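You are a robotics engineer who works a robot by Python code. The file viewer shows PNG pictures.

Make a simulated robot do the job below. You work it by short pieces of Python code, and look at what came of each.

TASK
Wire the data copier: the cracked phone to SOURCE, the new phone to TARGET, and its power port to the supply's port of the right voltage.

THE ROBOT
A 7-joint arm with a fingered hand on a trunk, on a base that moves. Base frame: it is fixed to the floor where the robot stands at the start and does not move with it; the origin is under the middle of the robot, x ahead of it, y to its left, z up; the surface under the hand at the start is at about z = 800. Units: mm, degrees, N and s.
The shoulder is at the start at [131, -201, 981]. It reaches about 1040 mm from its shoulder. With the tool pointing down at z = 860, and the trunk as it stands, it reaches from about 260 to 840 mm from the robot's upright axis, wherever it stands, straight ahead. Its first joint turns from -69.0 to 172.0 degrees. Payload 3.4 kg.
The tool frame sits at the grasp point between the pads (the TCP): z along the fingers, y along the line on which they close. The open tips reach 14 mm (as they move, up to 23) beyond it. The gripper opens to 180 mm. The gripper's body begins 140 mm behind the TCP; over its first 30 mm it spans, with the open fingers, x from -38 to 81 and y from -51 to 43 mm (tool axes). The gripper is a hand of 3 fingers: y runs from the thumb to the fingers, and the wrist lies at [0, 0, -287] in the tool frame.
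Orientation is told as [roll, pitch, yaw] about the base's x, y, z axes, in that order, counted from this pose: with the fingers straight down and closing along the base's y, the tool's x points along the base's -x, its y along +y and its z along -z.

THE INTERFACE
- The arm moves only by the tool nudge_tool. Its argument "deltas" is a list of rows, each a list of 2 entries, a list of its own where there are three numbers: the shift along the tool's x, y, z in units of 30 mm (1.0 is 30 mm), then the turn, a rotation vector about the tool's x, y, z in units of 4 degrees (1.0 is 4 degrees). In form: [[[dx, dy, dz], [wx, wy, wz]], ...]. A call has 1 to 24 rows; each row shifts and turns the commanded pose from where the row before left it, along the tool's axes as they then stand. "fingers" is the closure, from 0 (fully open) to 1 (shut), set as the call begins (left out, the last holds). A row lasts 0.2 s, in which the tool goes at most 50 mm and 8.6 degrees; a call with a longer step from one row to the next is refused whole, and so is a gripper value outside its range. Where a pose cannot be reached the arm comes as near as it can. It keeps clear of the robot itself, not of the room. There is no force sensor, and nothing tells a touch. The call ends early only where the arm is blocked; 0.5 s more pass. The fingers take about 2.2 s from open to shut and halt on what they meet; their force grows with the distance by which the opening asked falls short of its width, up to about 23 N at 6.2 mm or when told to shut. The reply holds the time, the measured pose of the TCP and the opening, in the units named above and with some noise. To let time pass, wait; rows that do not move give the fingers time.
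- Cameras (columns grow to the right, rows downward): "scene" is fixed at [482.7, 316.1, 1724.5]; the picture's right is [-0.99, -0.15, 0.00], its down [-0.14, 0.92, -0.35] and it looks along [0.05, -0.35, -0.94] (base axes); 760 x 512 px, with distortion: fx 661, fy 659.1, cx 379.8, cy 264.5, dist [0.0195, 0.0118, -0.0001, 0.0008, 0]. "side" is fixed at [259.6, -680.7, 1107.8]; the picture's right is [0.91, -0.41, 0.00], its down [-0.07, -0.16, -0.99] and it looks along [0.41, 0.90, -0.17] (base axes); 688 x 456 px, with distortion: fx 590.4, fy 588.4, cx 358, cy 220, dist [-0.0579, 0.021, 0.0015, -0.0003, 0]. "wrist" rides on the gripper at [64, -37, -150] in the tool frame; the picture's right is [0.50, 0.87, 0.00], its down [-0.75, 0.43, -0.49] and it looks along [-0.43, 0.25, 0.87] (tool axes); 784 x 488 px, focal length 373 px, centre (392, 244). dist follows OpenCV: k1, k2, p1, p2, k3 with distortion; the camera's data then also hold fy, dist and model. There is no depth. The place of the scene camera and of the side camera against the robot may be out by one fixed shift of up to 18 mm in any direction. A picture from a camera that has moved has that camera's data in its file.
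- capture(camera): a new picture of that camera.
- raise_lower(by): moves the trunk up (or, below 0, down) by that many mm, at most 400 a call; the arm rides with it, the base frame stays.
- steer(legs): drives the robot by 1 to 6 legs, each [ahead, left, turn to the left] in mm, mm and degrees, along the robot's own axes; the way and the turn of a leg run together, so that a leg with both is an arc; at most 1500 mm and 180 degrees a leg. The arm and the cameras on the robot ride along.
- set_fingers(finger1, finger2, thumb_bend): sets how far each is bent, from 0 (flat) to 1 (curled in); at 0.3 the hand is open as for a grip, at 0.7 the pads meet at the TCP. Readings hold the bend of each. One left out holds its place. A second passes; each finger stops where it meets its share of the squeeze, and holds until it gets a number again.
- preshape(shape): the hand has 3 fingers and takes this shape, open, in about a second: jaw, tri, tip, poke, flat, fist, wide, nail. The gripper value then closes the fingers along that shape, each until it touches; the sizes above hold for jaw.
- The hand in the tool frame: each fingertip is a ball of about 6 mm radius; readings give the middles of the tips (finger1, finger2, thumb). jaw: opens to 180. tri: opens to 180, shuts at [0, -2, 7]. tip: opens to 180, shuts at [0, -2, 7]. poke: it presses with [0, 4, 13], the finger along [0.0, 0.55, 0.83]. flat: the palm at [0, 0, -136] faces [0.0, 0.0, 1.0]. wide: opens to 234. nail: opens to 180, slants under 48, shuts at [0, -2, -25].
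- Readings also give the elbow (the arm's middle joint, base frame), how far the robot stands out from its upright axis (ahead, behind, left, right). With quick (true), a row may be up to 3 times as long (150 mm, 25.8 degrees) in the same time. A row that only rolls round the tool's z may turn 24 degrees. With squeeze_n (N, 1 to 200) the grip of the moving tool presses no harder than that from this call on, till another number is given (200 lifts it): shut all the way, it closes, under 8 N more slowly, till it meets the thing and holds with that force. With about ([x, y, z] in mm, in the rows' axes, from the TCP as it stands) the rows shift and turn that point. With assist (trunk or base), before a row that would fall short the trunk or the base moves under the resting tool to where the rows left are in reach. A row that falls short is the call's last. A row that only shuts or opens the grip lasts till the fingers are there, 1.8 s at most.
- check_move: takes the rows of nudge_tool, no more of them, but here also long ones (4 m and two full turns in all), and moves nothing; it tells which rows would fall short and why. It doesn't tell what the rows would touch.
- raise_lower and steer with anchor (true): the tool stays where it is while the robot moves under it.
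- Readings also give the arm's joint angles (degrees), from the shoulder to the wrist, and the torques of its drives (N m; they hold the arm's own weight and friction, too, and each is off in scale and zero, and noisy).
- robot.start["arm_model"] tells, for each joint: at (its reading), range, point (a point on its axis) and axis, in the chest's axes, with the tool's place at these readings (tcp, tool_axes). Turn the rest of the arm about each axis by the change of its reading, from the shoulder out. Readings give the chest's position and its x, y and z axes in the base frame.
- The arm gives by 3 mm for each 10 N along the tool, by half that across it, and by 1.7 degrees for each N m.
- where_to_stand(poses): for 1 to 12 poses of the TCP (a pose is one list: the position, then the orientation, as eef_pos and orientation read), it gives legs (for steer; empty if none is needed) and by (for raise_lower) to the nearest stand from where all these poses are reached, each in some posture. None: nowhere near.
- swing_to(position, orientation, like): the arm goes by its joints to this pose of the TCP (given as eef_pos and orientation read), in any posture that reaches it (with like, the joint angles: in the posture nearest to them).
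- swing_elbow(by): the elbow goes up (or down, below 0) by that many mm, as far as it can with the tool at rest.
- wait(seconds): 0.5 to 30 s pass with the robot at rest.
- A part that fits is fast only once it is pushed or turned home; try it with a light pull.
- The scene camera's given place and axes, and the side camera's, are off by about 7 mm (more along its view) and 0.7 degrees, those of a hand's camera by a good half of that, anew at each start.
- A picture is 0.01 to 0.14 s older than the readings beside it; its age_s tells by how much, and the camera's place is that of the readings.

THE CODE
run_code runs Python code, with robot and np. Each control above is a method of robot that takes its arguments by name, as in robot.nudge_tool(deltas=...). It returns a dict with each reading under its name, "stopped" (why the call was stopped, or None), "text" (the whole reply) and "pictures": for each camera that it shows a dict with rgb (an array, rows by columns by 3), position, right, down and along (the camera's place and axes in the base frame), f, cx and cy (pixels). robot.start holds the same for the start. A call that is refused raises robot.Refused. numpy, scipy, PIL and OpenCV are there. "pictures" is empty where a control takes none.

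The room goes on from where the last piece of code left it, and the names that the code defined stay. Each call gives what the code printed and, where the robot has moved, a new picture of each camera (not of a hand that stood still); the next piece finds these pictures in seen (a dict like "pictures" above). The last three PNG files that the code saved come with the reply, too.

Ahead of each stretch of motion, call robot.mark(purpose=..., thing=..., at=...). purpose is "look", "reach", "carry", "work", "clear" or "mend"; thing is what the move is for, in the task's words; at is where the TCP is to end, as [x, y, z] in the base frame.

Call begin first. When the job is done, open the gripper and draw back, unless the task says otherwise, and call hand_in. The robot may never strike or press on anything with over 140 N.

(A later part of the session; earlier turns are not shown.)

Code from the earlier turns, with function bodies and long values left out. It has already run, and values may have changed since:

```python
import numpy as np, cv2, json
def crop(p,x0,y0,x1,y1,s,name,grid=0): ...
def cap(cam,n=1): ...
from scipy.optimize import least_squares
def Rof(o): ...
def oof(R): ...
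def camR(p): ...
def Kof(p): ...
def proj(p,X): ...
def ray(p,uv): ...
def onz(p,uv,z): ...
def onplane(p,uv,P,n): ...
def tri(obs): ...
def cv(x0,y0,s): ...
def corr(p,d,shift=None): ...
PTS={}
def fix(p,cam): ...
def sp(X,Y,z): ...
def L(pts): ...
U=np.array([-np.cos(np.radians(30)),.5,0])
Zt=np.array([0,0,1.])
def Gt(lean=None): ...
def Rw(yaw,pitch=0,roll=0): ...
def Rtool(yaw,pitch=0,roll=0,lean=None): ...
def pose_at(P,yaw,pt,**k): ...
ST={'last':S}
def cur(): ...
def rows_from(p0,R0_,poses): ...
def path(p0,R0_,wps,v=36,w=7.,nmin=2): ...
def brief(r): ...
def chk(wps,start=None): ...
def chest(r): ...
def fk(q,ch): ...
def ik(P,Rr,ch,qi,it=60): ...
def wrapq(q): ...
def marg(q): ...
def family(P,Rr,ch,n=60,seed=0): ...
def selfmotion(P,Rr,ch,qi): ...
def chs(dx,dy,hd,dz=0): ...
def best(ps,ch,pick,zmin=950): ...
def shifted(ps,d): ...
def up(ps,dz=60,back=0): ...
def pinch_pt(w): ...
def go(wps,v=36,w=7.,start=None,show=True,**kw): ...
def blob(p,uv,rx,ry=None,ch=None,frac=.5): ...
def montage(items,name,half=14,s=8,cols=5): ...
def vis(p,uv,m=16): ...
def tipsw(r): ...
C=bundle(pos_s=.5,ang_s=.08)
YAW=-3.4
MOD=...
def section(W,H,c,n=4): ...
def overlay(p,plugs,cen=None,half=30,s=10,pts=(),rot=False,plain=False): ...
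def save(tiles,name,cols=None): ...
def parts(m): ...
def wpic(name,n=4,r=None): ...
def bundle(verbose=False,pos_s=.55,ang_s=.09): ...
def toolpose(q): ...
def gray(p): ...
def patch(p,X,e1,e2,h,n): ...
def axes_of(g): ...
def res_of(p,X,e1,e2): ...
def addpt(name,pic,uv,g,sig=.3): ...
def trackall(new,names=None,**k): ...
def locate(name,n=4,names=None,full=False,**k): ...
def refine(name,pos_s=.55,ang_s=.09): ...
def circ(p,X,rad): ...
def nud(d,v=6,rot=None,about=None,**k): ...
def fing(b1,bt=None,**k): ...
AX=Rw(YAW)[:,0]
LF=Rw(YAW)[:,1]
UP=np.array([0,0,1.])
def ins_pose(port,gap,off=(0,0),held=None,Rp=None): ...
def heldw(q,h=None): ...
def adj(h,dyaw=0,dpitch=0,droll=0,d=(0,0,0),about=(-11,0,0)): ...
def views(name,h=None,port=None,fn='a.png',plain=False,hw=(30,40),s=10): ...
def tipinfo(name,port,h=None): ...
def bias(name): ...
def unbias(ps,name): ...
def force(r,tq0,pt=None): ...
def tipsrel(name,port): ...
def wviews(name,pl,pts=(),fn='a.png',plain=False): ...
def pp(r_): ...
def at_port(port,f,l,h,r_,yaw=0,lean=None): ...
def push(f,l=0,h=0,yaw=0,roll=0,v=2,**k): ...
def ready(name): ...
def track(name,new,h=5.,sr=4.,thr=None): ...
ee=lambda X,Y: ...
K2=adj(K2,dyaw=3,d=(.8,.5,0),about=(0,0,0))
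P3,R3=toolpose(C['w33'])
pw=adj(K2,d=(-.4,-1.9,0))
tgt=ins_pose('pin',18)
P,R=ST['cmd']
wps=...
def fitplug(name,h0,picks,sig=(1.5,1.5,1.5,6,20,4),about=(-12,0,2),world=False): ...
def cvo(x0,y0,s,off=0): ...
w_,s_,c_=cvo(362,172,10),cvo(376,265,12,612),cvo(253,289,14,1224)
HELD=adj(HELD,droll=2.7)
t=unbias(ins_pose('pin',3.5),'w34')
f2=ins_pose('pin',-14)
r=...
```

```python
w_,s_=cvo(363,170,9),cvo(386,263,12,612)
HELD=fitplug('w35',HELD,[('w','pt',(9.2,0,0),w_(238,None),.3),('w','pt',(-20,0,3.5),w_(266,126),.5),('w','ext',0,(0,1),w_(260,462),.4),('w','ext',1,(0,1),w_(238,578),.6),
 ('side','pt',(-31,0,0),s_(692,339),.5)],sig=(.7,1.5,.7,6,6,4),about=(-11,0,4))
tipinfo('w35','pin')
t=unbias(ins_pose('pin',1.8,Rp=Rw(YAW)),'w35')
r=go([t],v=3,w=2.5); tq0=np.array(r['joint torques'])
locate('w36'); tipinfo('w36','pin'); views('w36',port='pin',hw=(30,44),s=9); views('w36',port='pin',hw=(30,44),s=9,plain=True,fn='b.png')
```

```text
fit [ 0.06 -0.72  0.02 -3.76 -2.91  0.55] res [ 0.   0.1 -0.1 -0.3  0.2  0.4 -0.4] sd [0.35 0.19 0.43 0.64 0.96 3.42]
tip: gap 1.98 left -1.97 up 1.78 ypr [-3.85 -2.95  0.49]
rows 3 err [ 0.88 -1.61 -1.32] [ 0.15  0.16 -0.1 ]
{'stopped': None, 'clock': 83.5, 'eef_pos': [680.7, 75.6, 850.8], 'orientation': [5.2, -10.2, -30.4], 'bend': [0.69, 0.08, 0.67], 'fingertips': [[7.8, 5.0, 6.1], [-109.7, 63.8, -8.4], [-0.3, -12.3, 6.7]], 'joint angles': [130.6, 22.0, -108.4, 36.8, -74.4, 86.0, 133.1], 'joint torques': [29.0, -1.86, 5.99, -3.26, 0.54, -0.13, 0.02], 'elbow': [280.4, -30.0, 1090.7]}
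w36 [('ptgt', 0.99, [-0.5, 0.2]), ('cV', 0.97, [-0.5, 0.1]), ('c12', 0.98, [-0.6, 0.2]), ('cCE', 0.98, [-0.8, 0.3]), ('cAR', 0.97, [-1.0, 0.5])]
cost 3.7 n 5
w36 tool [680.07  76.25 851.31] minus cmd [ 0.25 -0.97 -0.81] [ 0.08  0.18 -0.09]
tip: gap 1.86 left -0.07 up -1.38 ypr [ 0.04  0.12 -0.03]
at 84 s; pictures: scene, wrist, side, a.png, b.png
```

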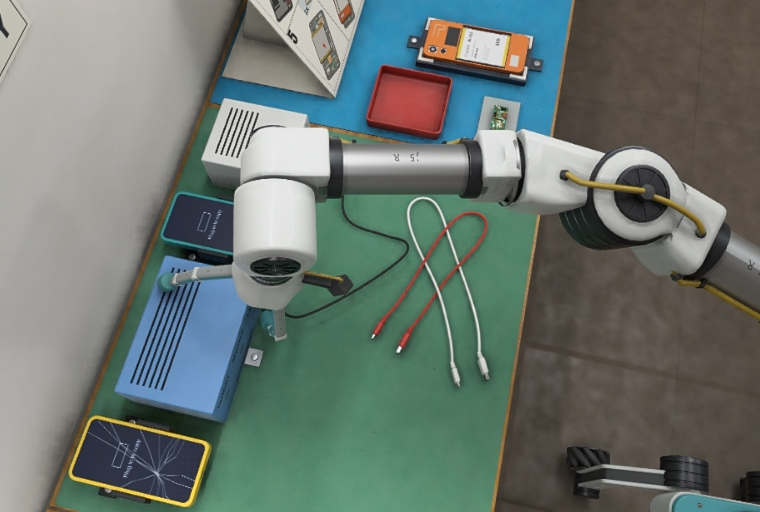

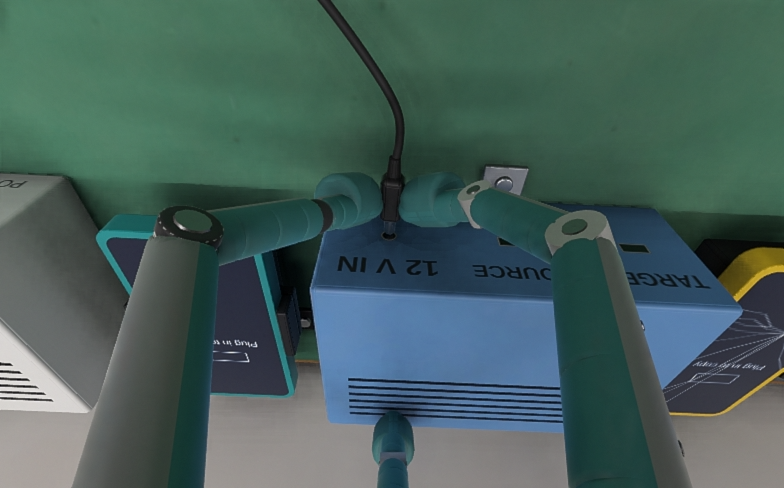

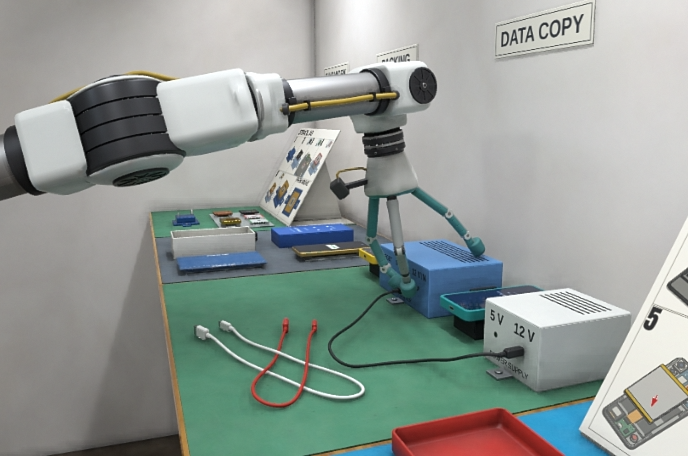

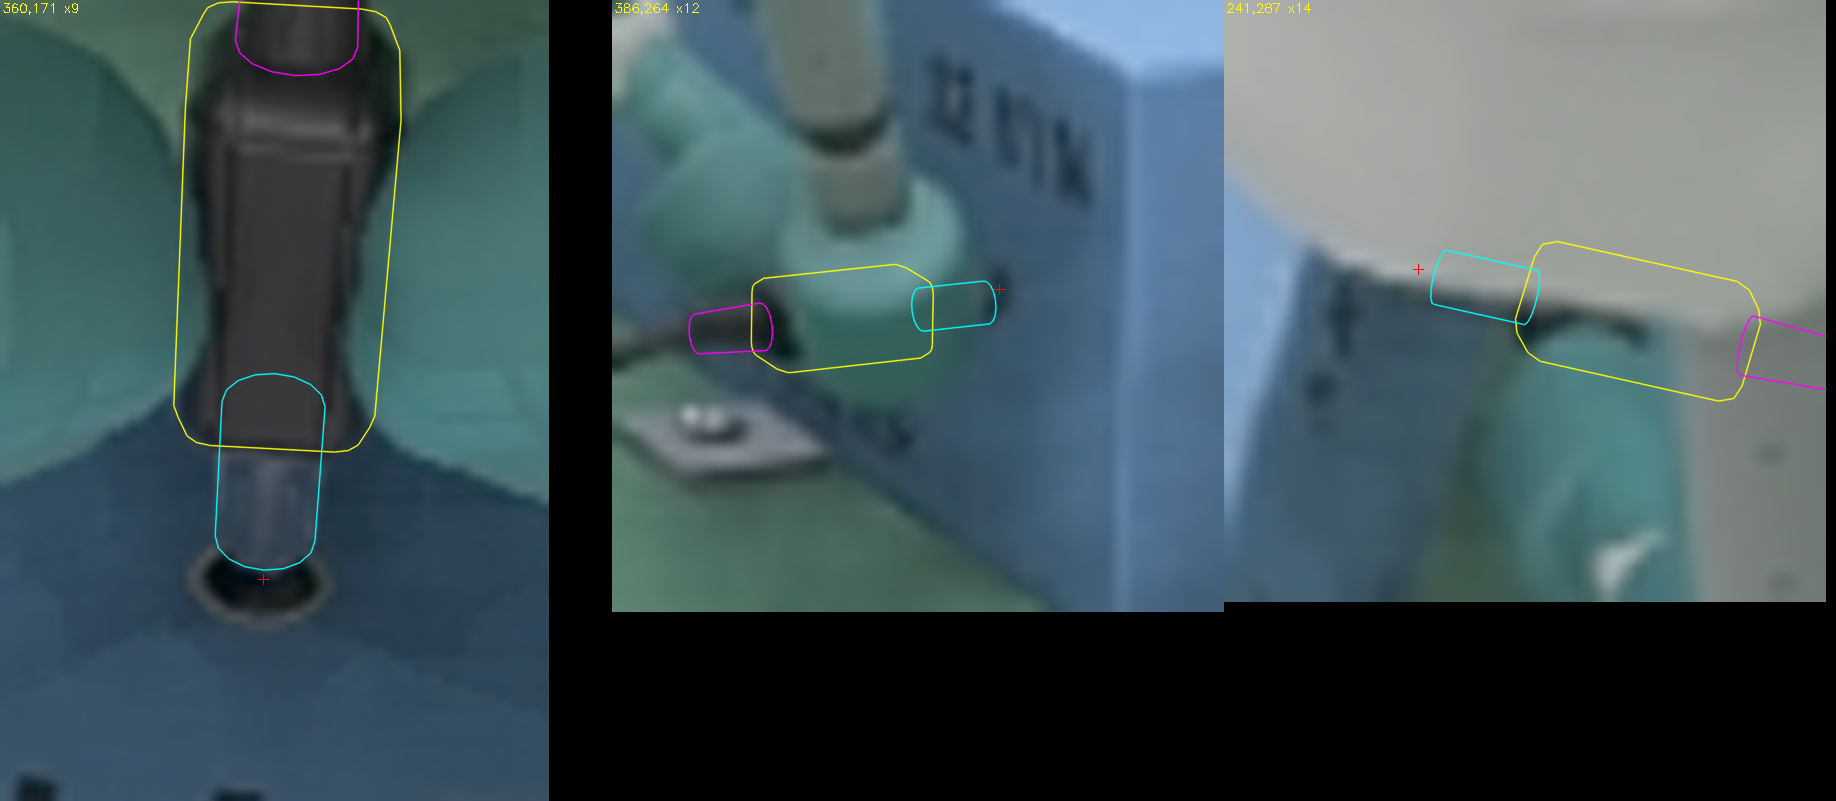

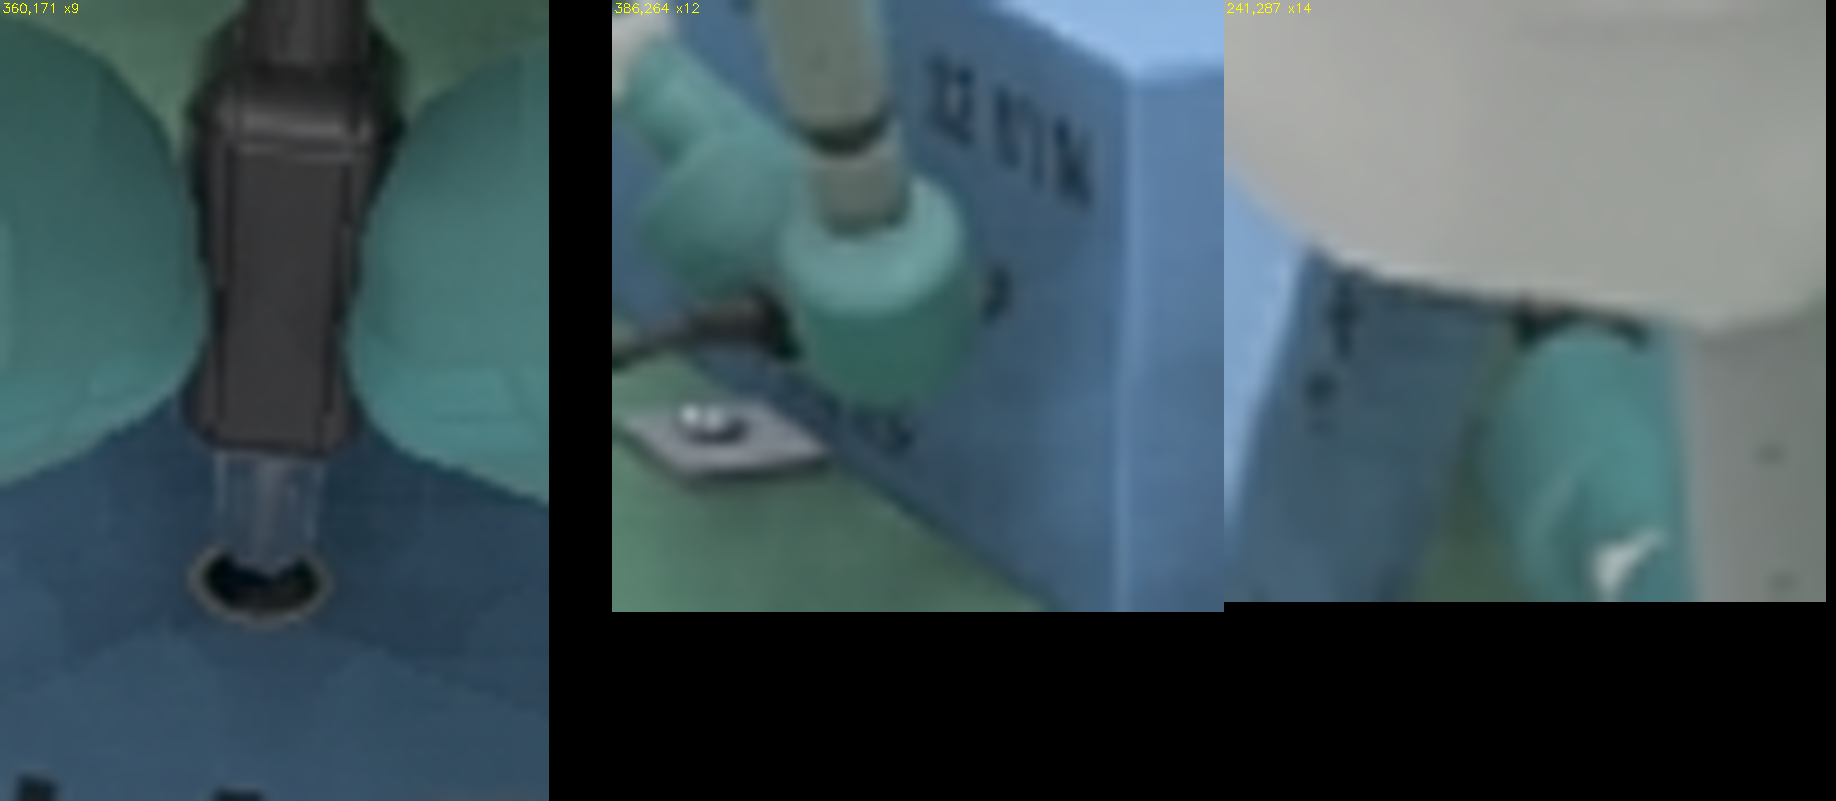

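```python
P,R=ST['cmd']
r=go([(P+UP*1.1+AX*.6,R),(P+UP*1.1+AX*5.2,R)],v=2)
locate('w37'); tipinfo('w37','pin'); views('w37',port='pin',hw=(30,44),s=9); print(force(r,tq0))
```

```text
rows 5 err [-0.61 -1.21  1.98] [-0.11  0.31 -0.15]
{'stopped': None, 'clock': 84.7, 'eef_pos': [684.4, 75.7, 855.2], 'orientation': [4.9, -10.2, -30.4], 'bend': [0.68, 0.08, 0.67], 'fingertips': [[9.7, 5.8, 5.7], [-109.7, 63.8, -8.4], [-0.1, -13.0, 7.2]], 'joint angles': [130.3, 21.0, -108.4, 34.6, -74.2, 86.4, 132.0], 'joint torques': [28.31, -2.11, 5.68, -4.07, 0.42, -0.77, -0.07], 'elbow': [284.6, -27.7, 1089.3]}
w37 [('ptgt', 0.99, [-0.3, 1.4]), ('cV', 0.97, [-0.2, 1.6]), ('c12', 0.98, [-0.3, 1.7]), ('cCE', 0.98, [-0.6, 1.6]), ('cAR', 0.97, [-1.1, 1.6])]
cost 9.2 n 5
w37 tool [683.17  75.56 853.25] minus cmd [-1.84 -1.35  0.02] [-0.09  0.34 -0.23]
tip: gap -1.24 left -0.65 up 0.52 ypr [-0.11  0.28 -0.21]
[ 2.38  0.28 -0.86]
at 85 s; pictures: scene, wrist, side, a.png
```

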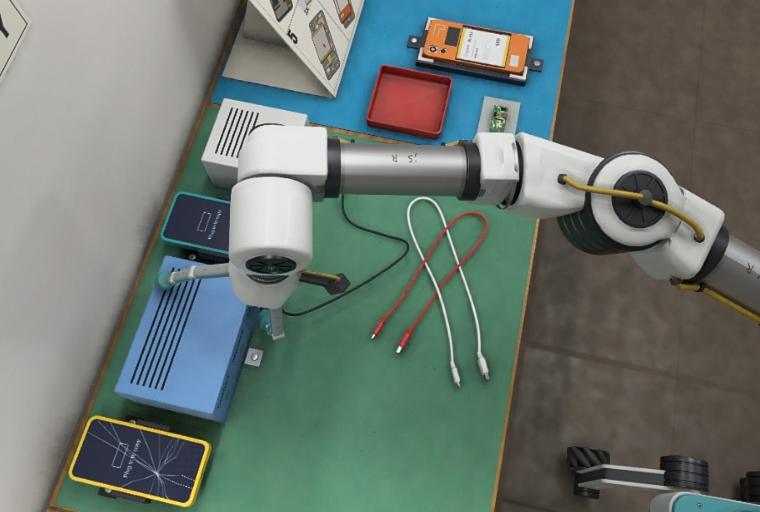

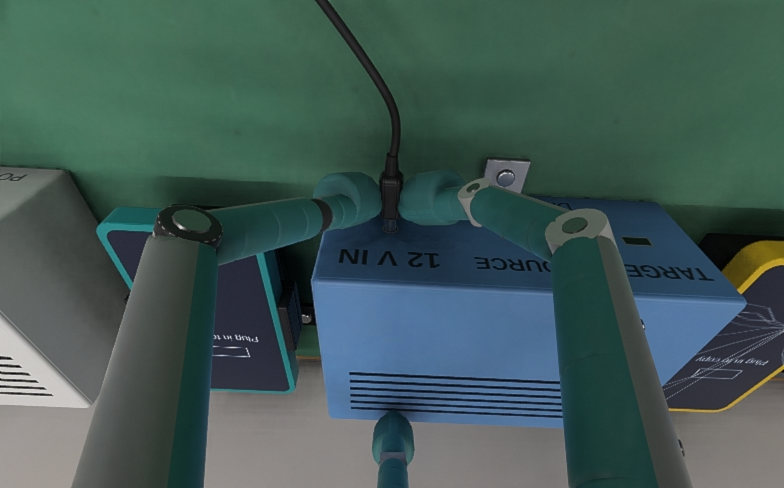

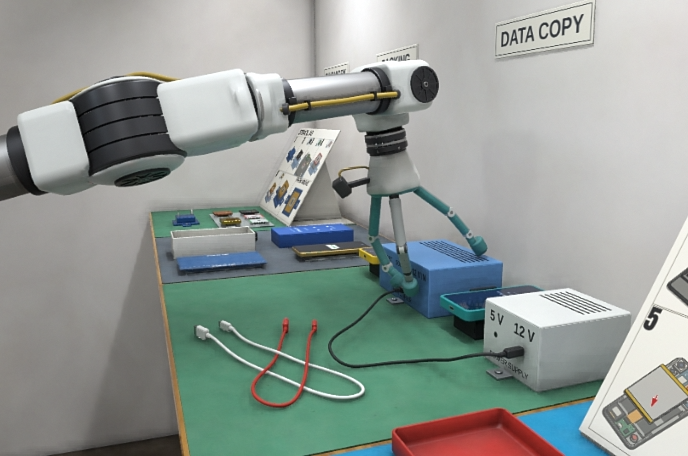

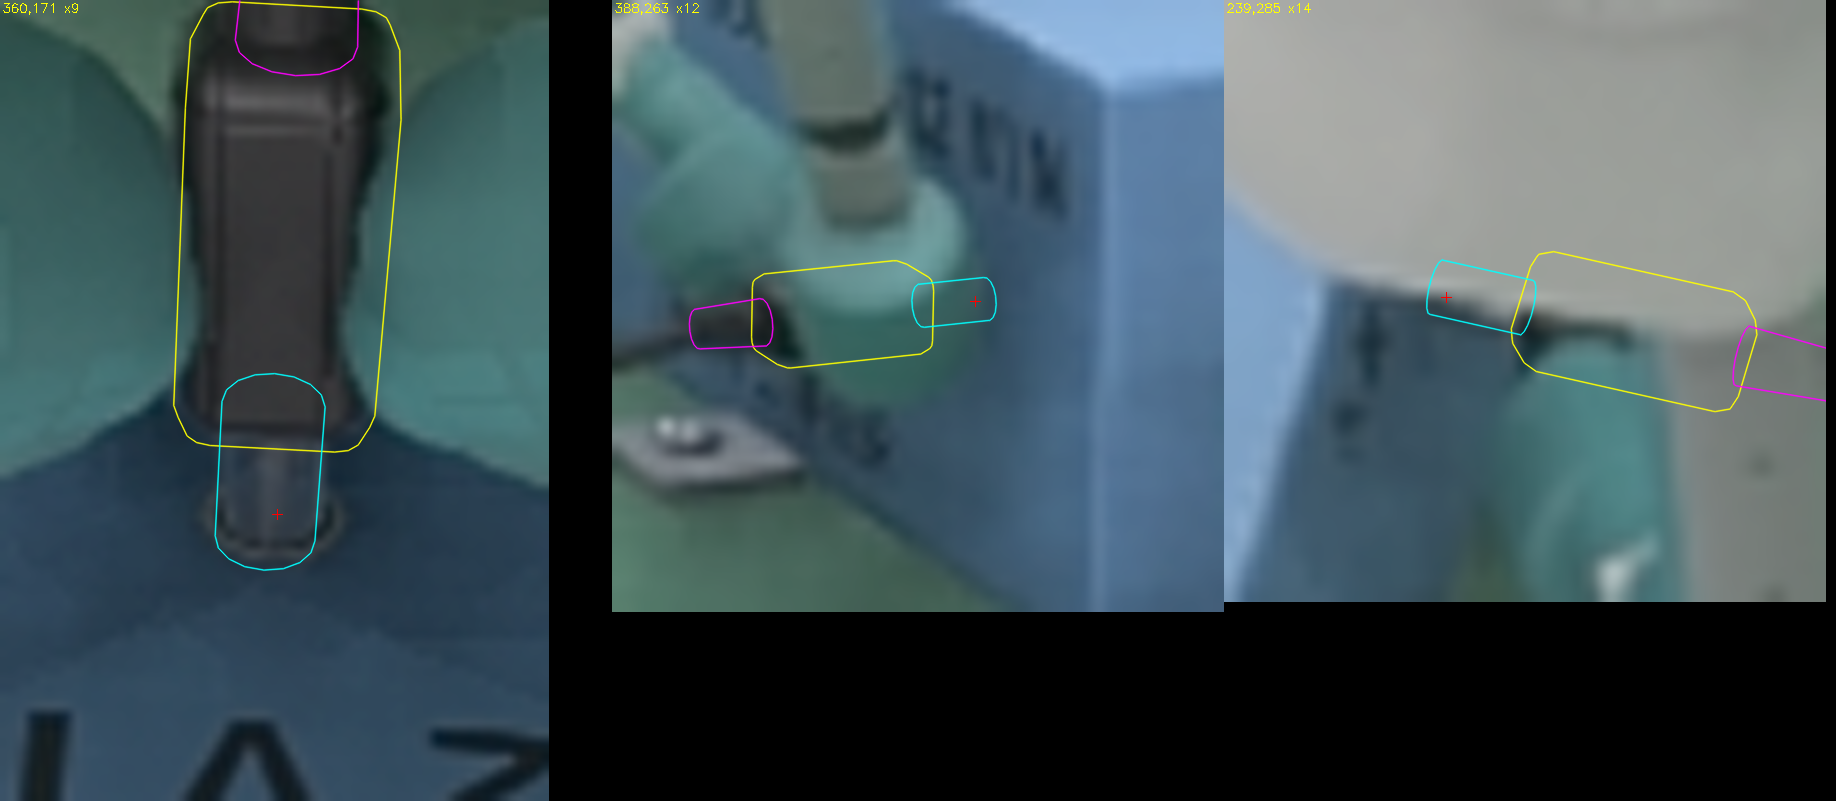

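```python
r=nud(AX*2.5-UP*.6,v=1.5)
locate('w38'); T=tipsrel('w38','pin'); print(force(r,tq0))
def pv(name,port,gap,m,pts=(),ypr=(0,0,0),fn='a.png',plain=False,hw=(30,44),s=9):
    pl=(PTS[port]-AX*gap,Rw(YAW+ypr[0],ypr[1],ypr[2]),m); sq,cq=ready(name)
    save([overlay(C[name],[pl],half=hw,s=s,pts=pts,plain=plain),overlay(sq,[pl],half=(25,25),s=12,pts=pts,plain=plain),overlay(cq,[pl],half=(21,21),s=14,pts=pts,plain=plain)],fn)
pv('w38','pin',7,MOD['barrel'],T)
```

```text
rows 3 err [ 0.19 -2.46  3.08] [-0.06  0.4  -0.15]
{'stopped': None, 'clock': 85.7, 'eef_pos': [687.7, 74.3, 855.7], 'orientation': [4.9, -10.1, -30.4], 'bend': [0.68, 0.08, 0.67], 'fingertips': [[9.8, 3.5, 6.0], [-109.7, 63.8, -8.4], [-0.1, -13.0, 7.2]], 'joint angles': [130.1, 20.3, -108.4, 32.9, -74.1, 86.7, 131.1], 'joint torques': [27.99, -2.0, 5.48, -4.02, 0.31, -1.15, -0.1], 'elbow': [286.7, -19.8, 1088.4]}
w38 [('ptgt', 0.98, [-0.3, 2.5]), ('cV', 0.97, [0.2, 2.3]), ('c12', 0.98, [-0.0, 2.4]), ('cCE', 0.98, [-0.5, 2.4]), ('cAR', 0.97, [-1.2, 2.6])]
cost 11.4 n 5
w38 tool [686.01  75.21 853.98] minus cmd [-1.5  -1.55  1.36] [-0.07  0.36 -0.21]
tips rel port [[-16.3, 7.8, 6.0], [-14.7, -11.4, 5.2]]
[ 3.84  0.43 -1.72]
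at 86 s; pictures: scene, wrist, side, a.png
```

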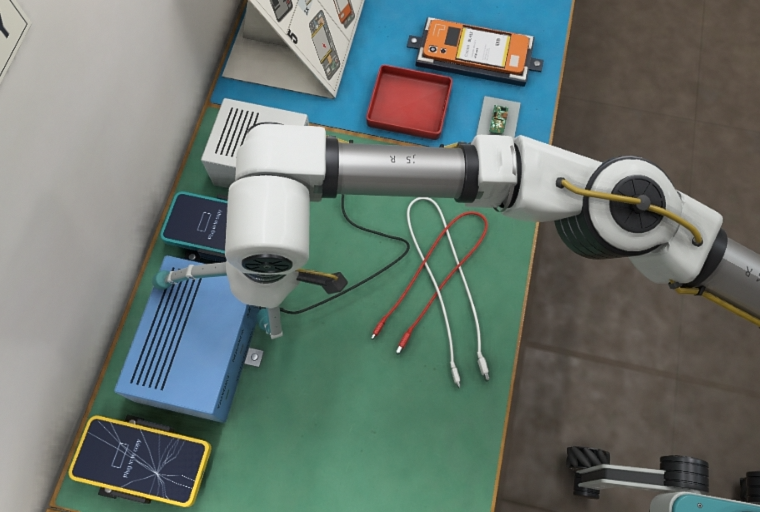

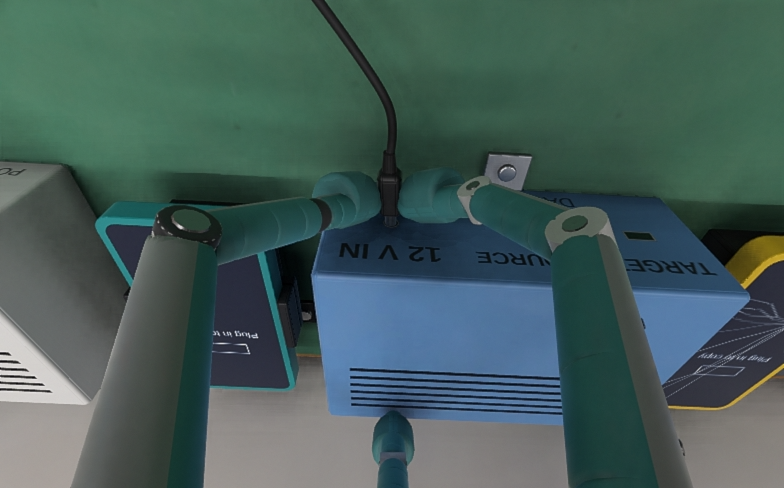

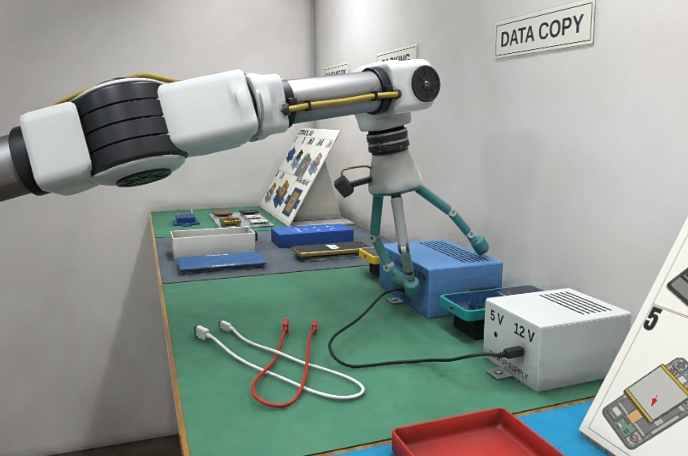

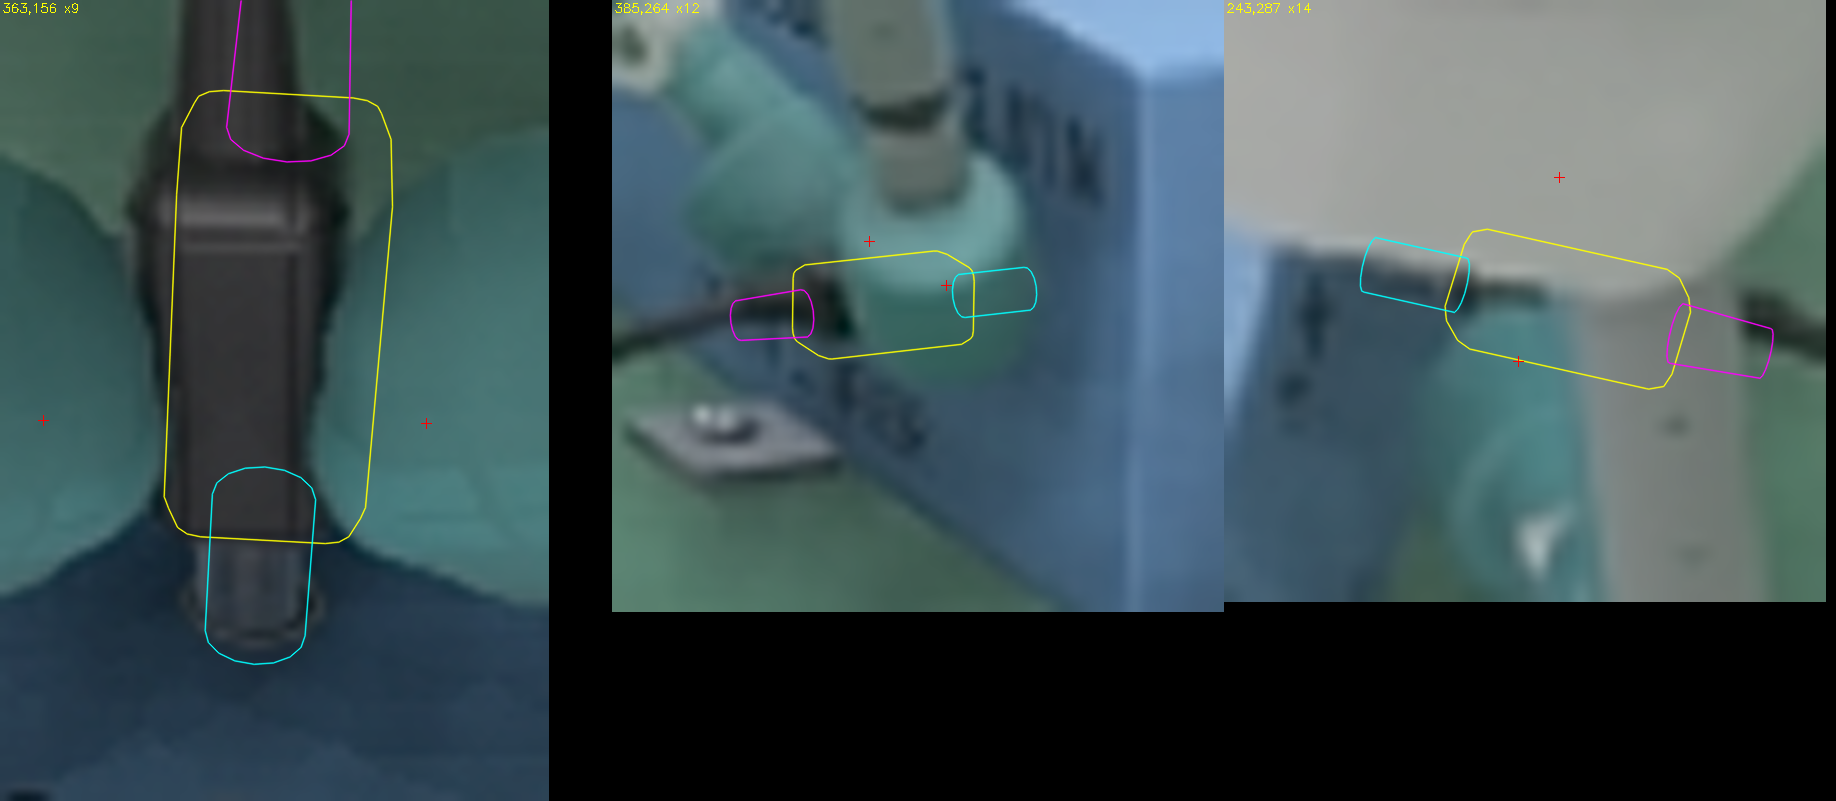

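```python
r=nud(AX*1.8+LF*1.5-UP*1.0,v=1.2)
locate('w39'); T=tipsrel('w39','pin'); print(force(r,tq0))
pv('w39','pin',6,MOD['barrel'],T)
```

```text
rows 5 err [-1.29 -2.75  1.08] [-0.11  0.31 -0.15]
{'stopped': None, 'clock': 87.0, 'eef_pos': [688.1, 75.4, 852.7], 'orientation': [4.9, -10.2, -30.4], 'bend': [0.68, 0.08, 0.67], 'fingertips': [[9.8, 3.5, 6.0], [-109.7, 63.8, -8.4], [-0.1, -13.0, 7.2]], 'joint angles': [129.9, 20.0, -108.4, 32.5, -74.1, 86.6, 131.1], 'joint torques': [28.23, -1.91, 5.98, -4.21, 0.45, -1.09, -0.09], 'elbow': [288.0, -17.9, 1083.0]}
w39 [('ptgt', 0.99, [-1.0, 0.7]), ('cV', 0.98, [-0.8, 0.9]), ('c12', 0.98, [-1.0, 0.9]), ('cCE', 0.98, [-1.4, 0.9]), ('cAR', 0.97, [-1.8, 0.9])]
cost 10.0 n 5
w39 tool [687.19  76.67 852.49] minus cmd [-2.2  -1.48  0.86] [-0.06  0.34 -0.21]
tips rel port [[-15.2, 9.3, 4.5], [-13.6, -9.9, 3.7]]
[ 3.43  0.6  -0.82]
at 87 s; pictures: scene, wrist, side, a.png
```

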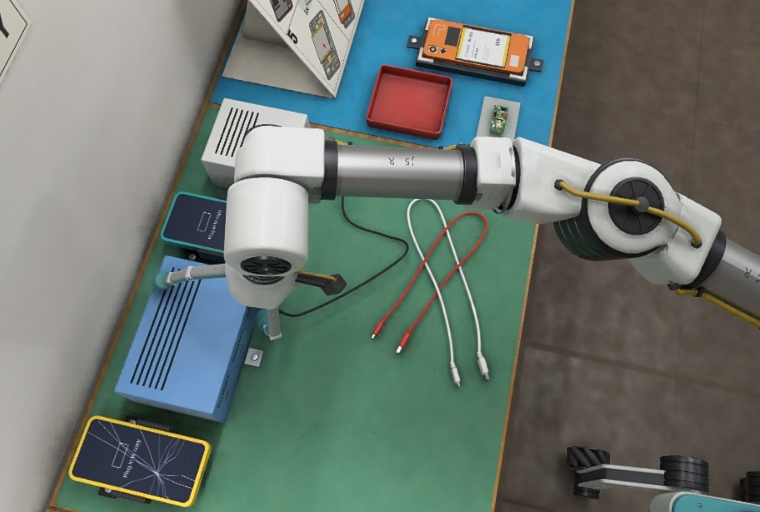

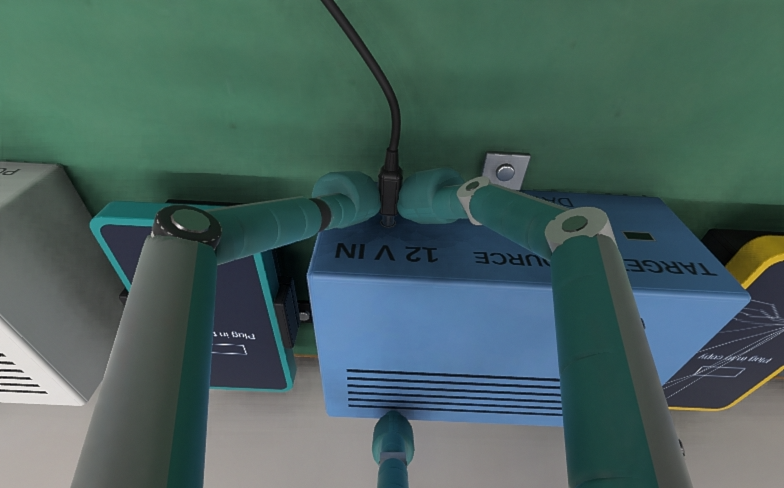

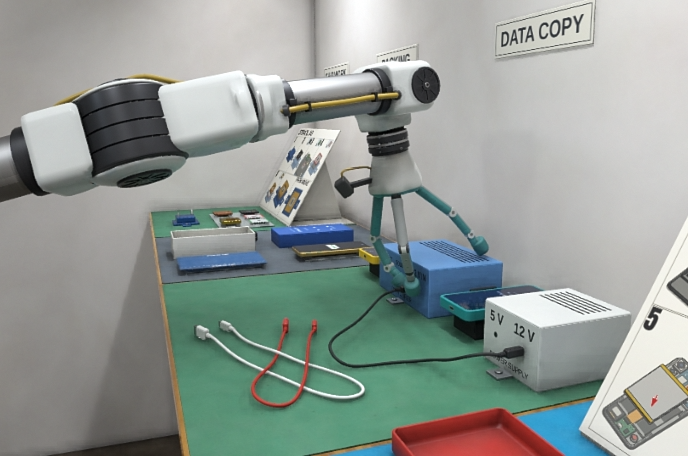

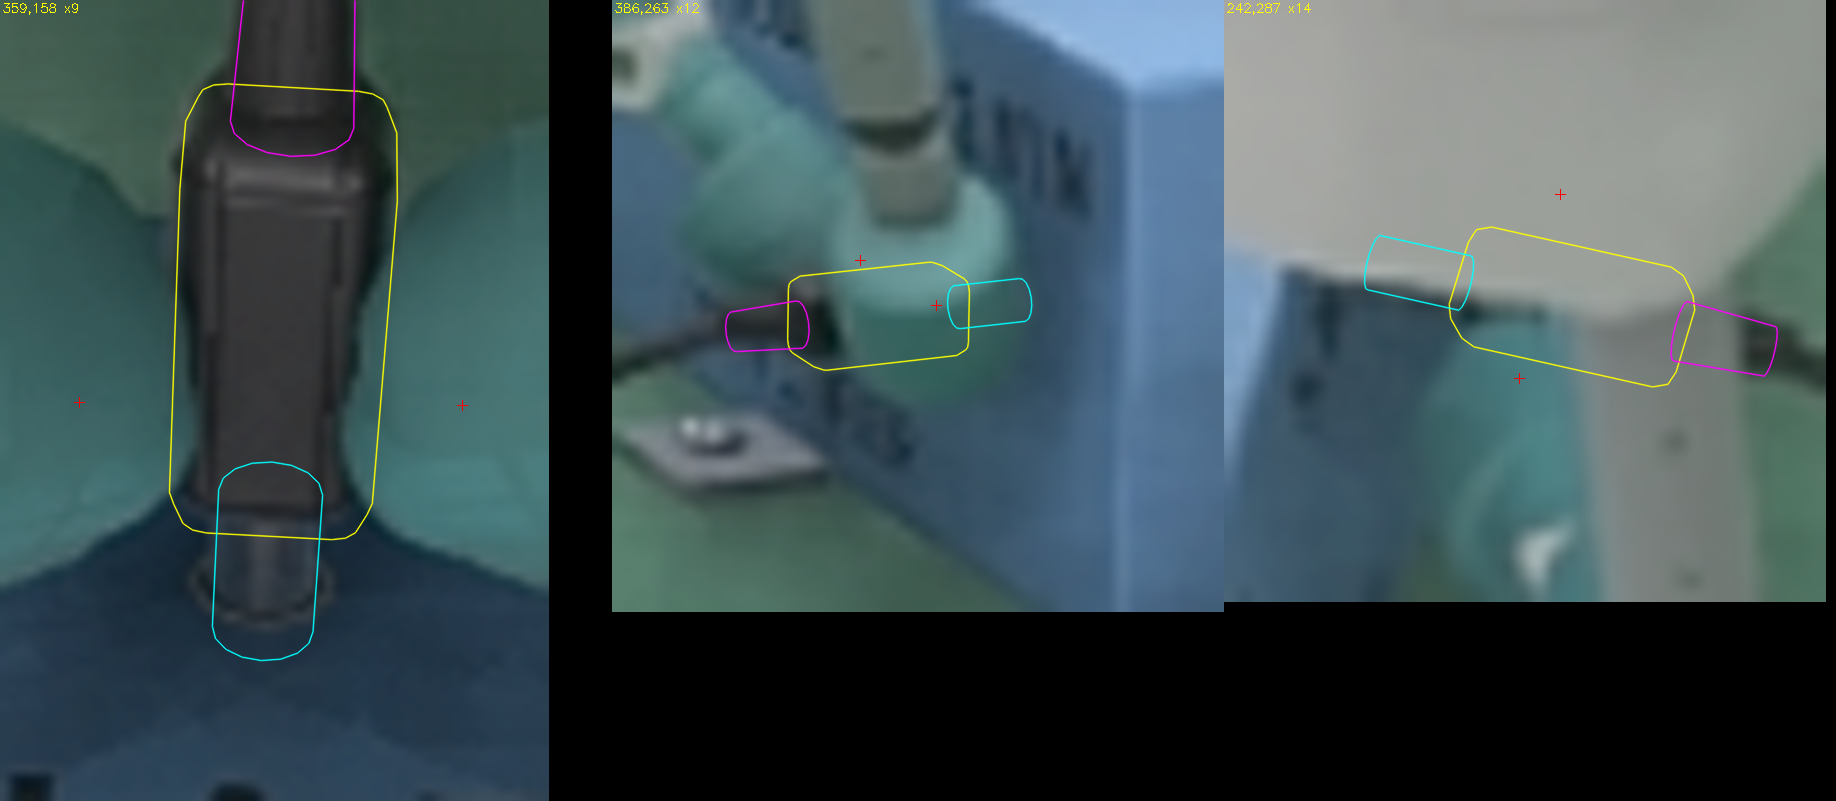

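```python
fing(.664)
t=at_port('pin',-23.6,-1.2,-1.8,15.8)
robot.mark(purpose='work',thing="regrip the lodged power plug firmly and push it home",at=t[0].round().tolist())
r=go([(t[0]+[.3,.9,0],t[1])],v=6,w=6); tq0=np.array(r['joint torques'])
locate('w40'); T=tipsrel('w40','pin'); pv('w40','pin',7.2,MOD['barrel'],T)
```

```text
bend [0.66, 0.08, 0.66] tips [[14.3, 7.3, 7.1], [0.1, -16.0, 6.7]] centres 27.29 tq [29.35, -0.69, 5.8, -3.32, 0.63, -0.09, -0.08] None
rows 6 err [-0.61 -1.47  1.51] [ 0.12  0.14 -0.22]
{'stopped': None, 'clock': 91.3, 'eef_pos': [674.8, 73.8, 850.8], 'orientation': [19.3, -29.6, -38.8], 'bend': [0.66, 0.08, 0.66], 'fingertips': [[14.3, 7.3, 7.1], [-109.7, 63.8, -8.4], [-0.4, -14.9, 6.5]], 'joint angles': [137.2, 38.5, -111.4, 75.6, -93.0, 62.8, 162.7], 'joint torques': [23.81, -2.61, 9.13, -4.25, 0.37, -0.3, -0.09], 'elbow': [225.2, -131.9, 1106.7]}
w40 [('ptgt', 1.0, [-1.2, 0.8]), ('cV', 0.99, [-0.6, 0.6]), ('c12', 0.99, [-0.7, 0.5]), ('cCE', 0.99, [-0.8, 0.6]), ('cDA', 0.98, [-0.8, 0.8]), ('cAR', 0.99, [-0.8, 0.8])]
cost 5.1 n 6
w40 tool [673.69  75.   850.55] minus cmd [-1.72 -0.26  1.26] [ 0.06  0.22 -0.15]
tips rel port [[-25.8, 12.8, -0.9], [-24.9, -13.7, 0.5]]
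at 91 s; pictures: scene, wrist, side, a.png
```

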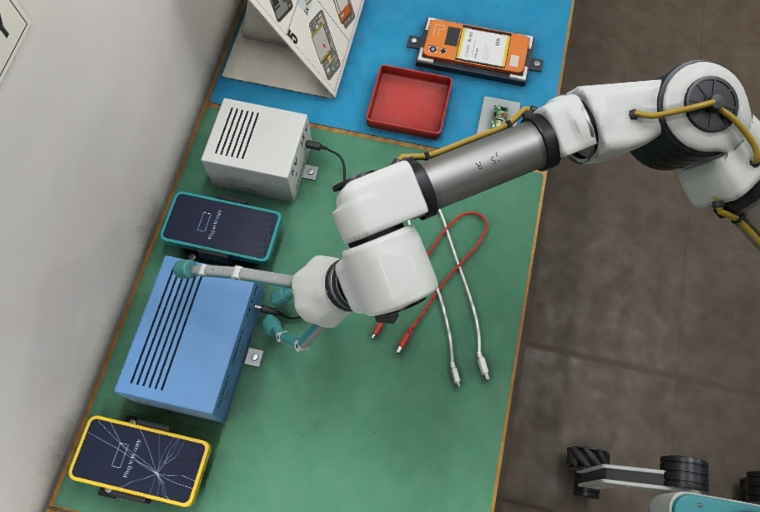

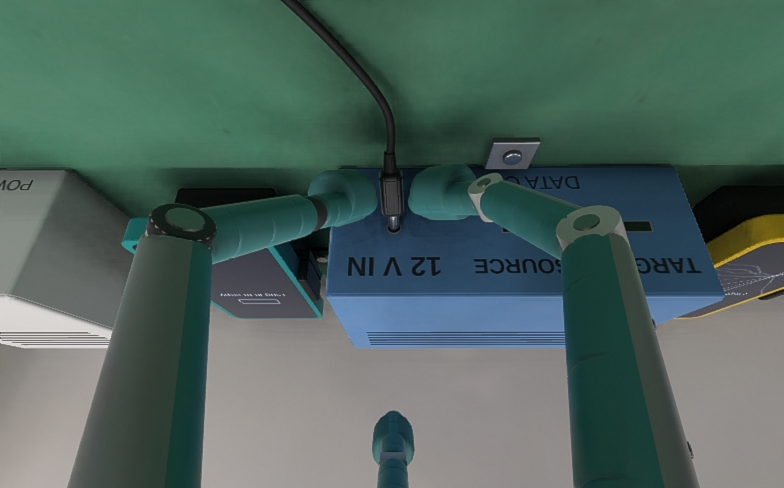

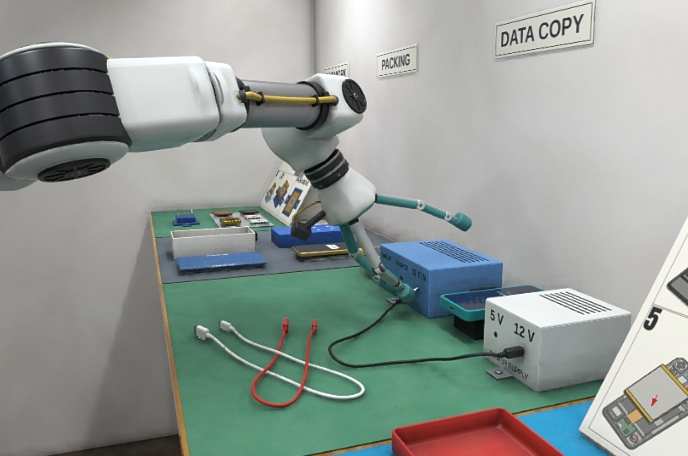

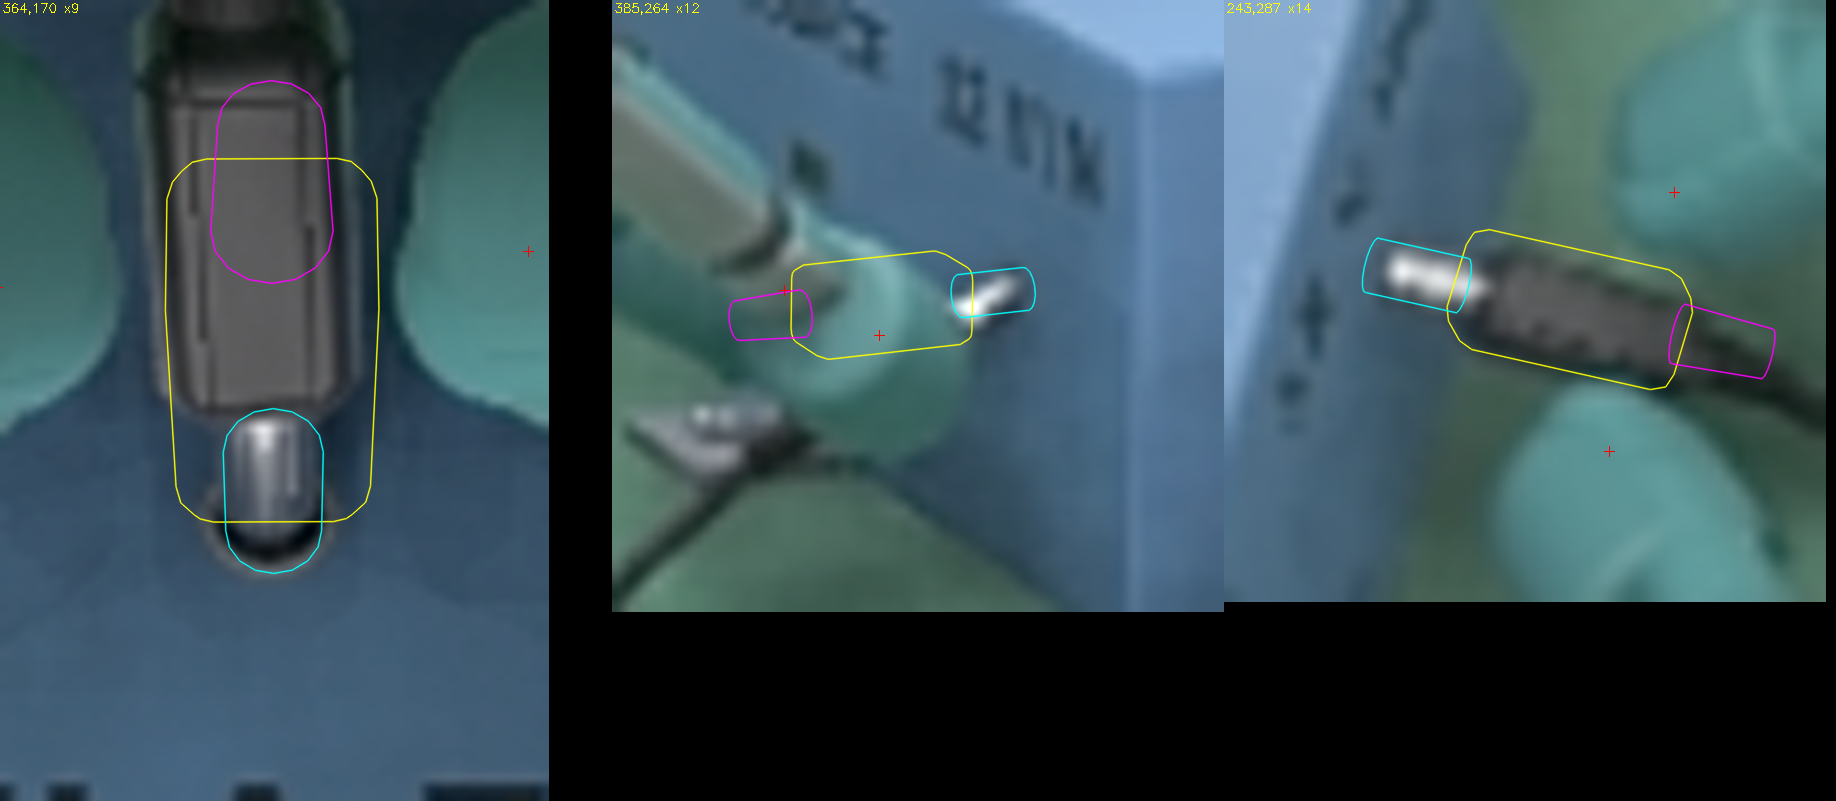

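```python
print(U,Zt,Gt(35),Gt(0))
from PIL import Image
sq,cq=ready('w40')
Image.fromarray(C['w40']['rgb'].astype(np.uint8)).resize((1568,976),Image.LANCZOS).save('a.png')
Image.fromarray(np.clip(sq['rgb'],0,255).astype(np.uint8)).resize((1376,912),Image.LANCZOS).save('b.png')
Image.fromarray(np.clip(cq['rgb'],0,255).astype(np.uint8)).resize((1520,1024),Image.LANCZOS).save('c.png')
```

```text
[-0.87  0.5   0.  ] [0. 0. 1.] [[-0.71  0.5  -0.5 ]
 [ 0.41  0.87  0.29]
 [ 0.57  0.   -0.82]] [[-0.87  0.5  -0.  ]
 [ 0.5   0.87 -0.  ]
 [ 0.   -0.   -1.  ]]
at 91 s; pictures: a.png, b.png, c.png
```

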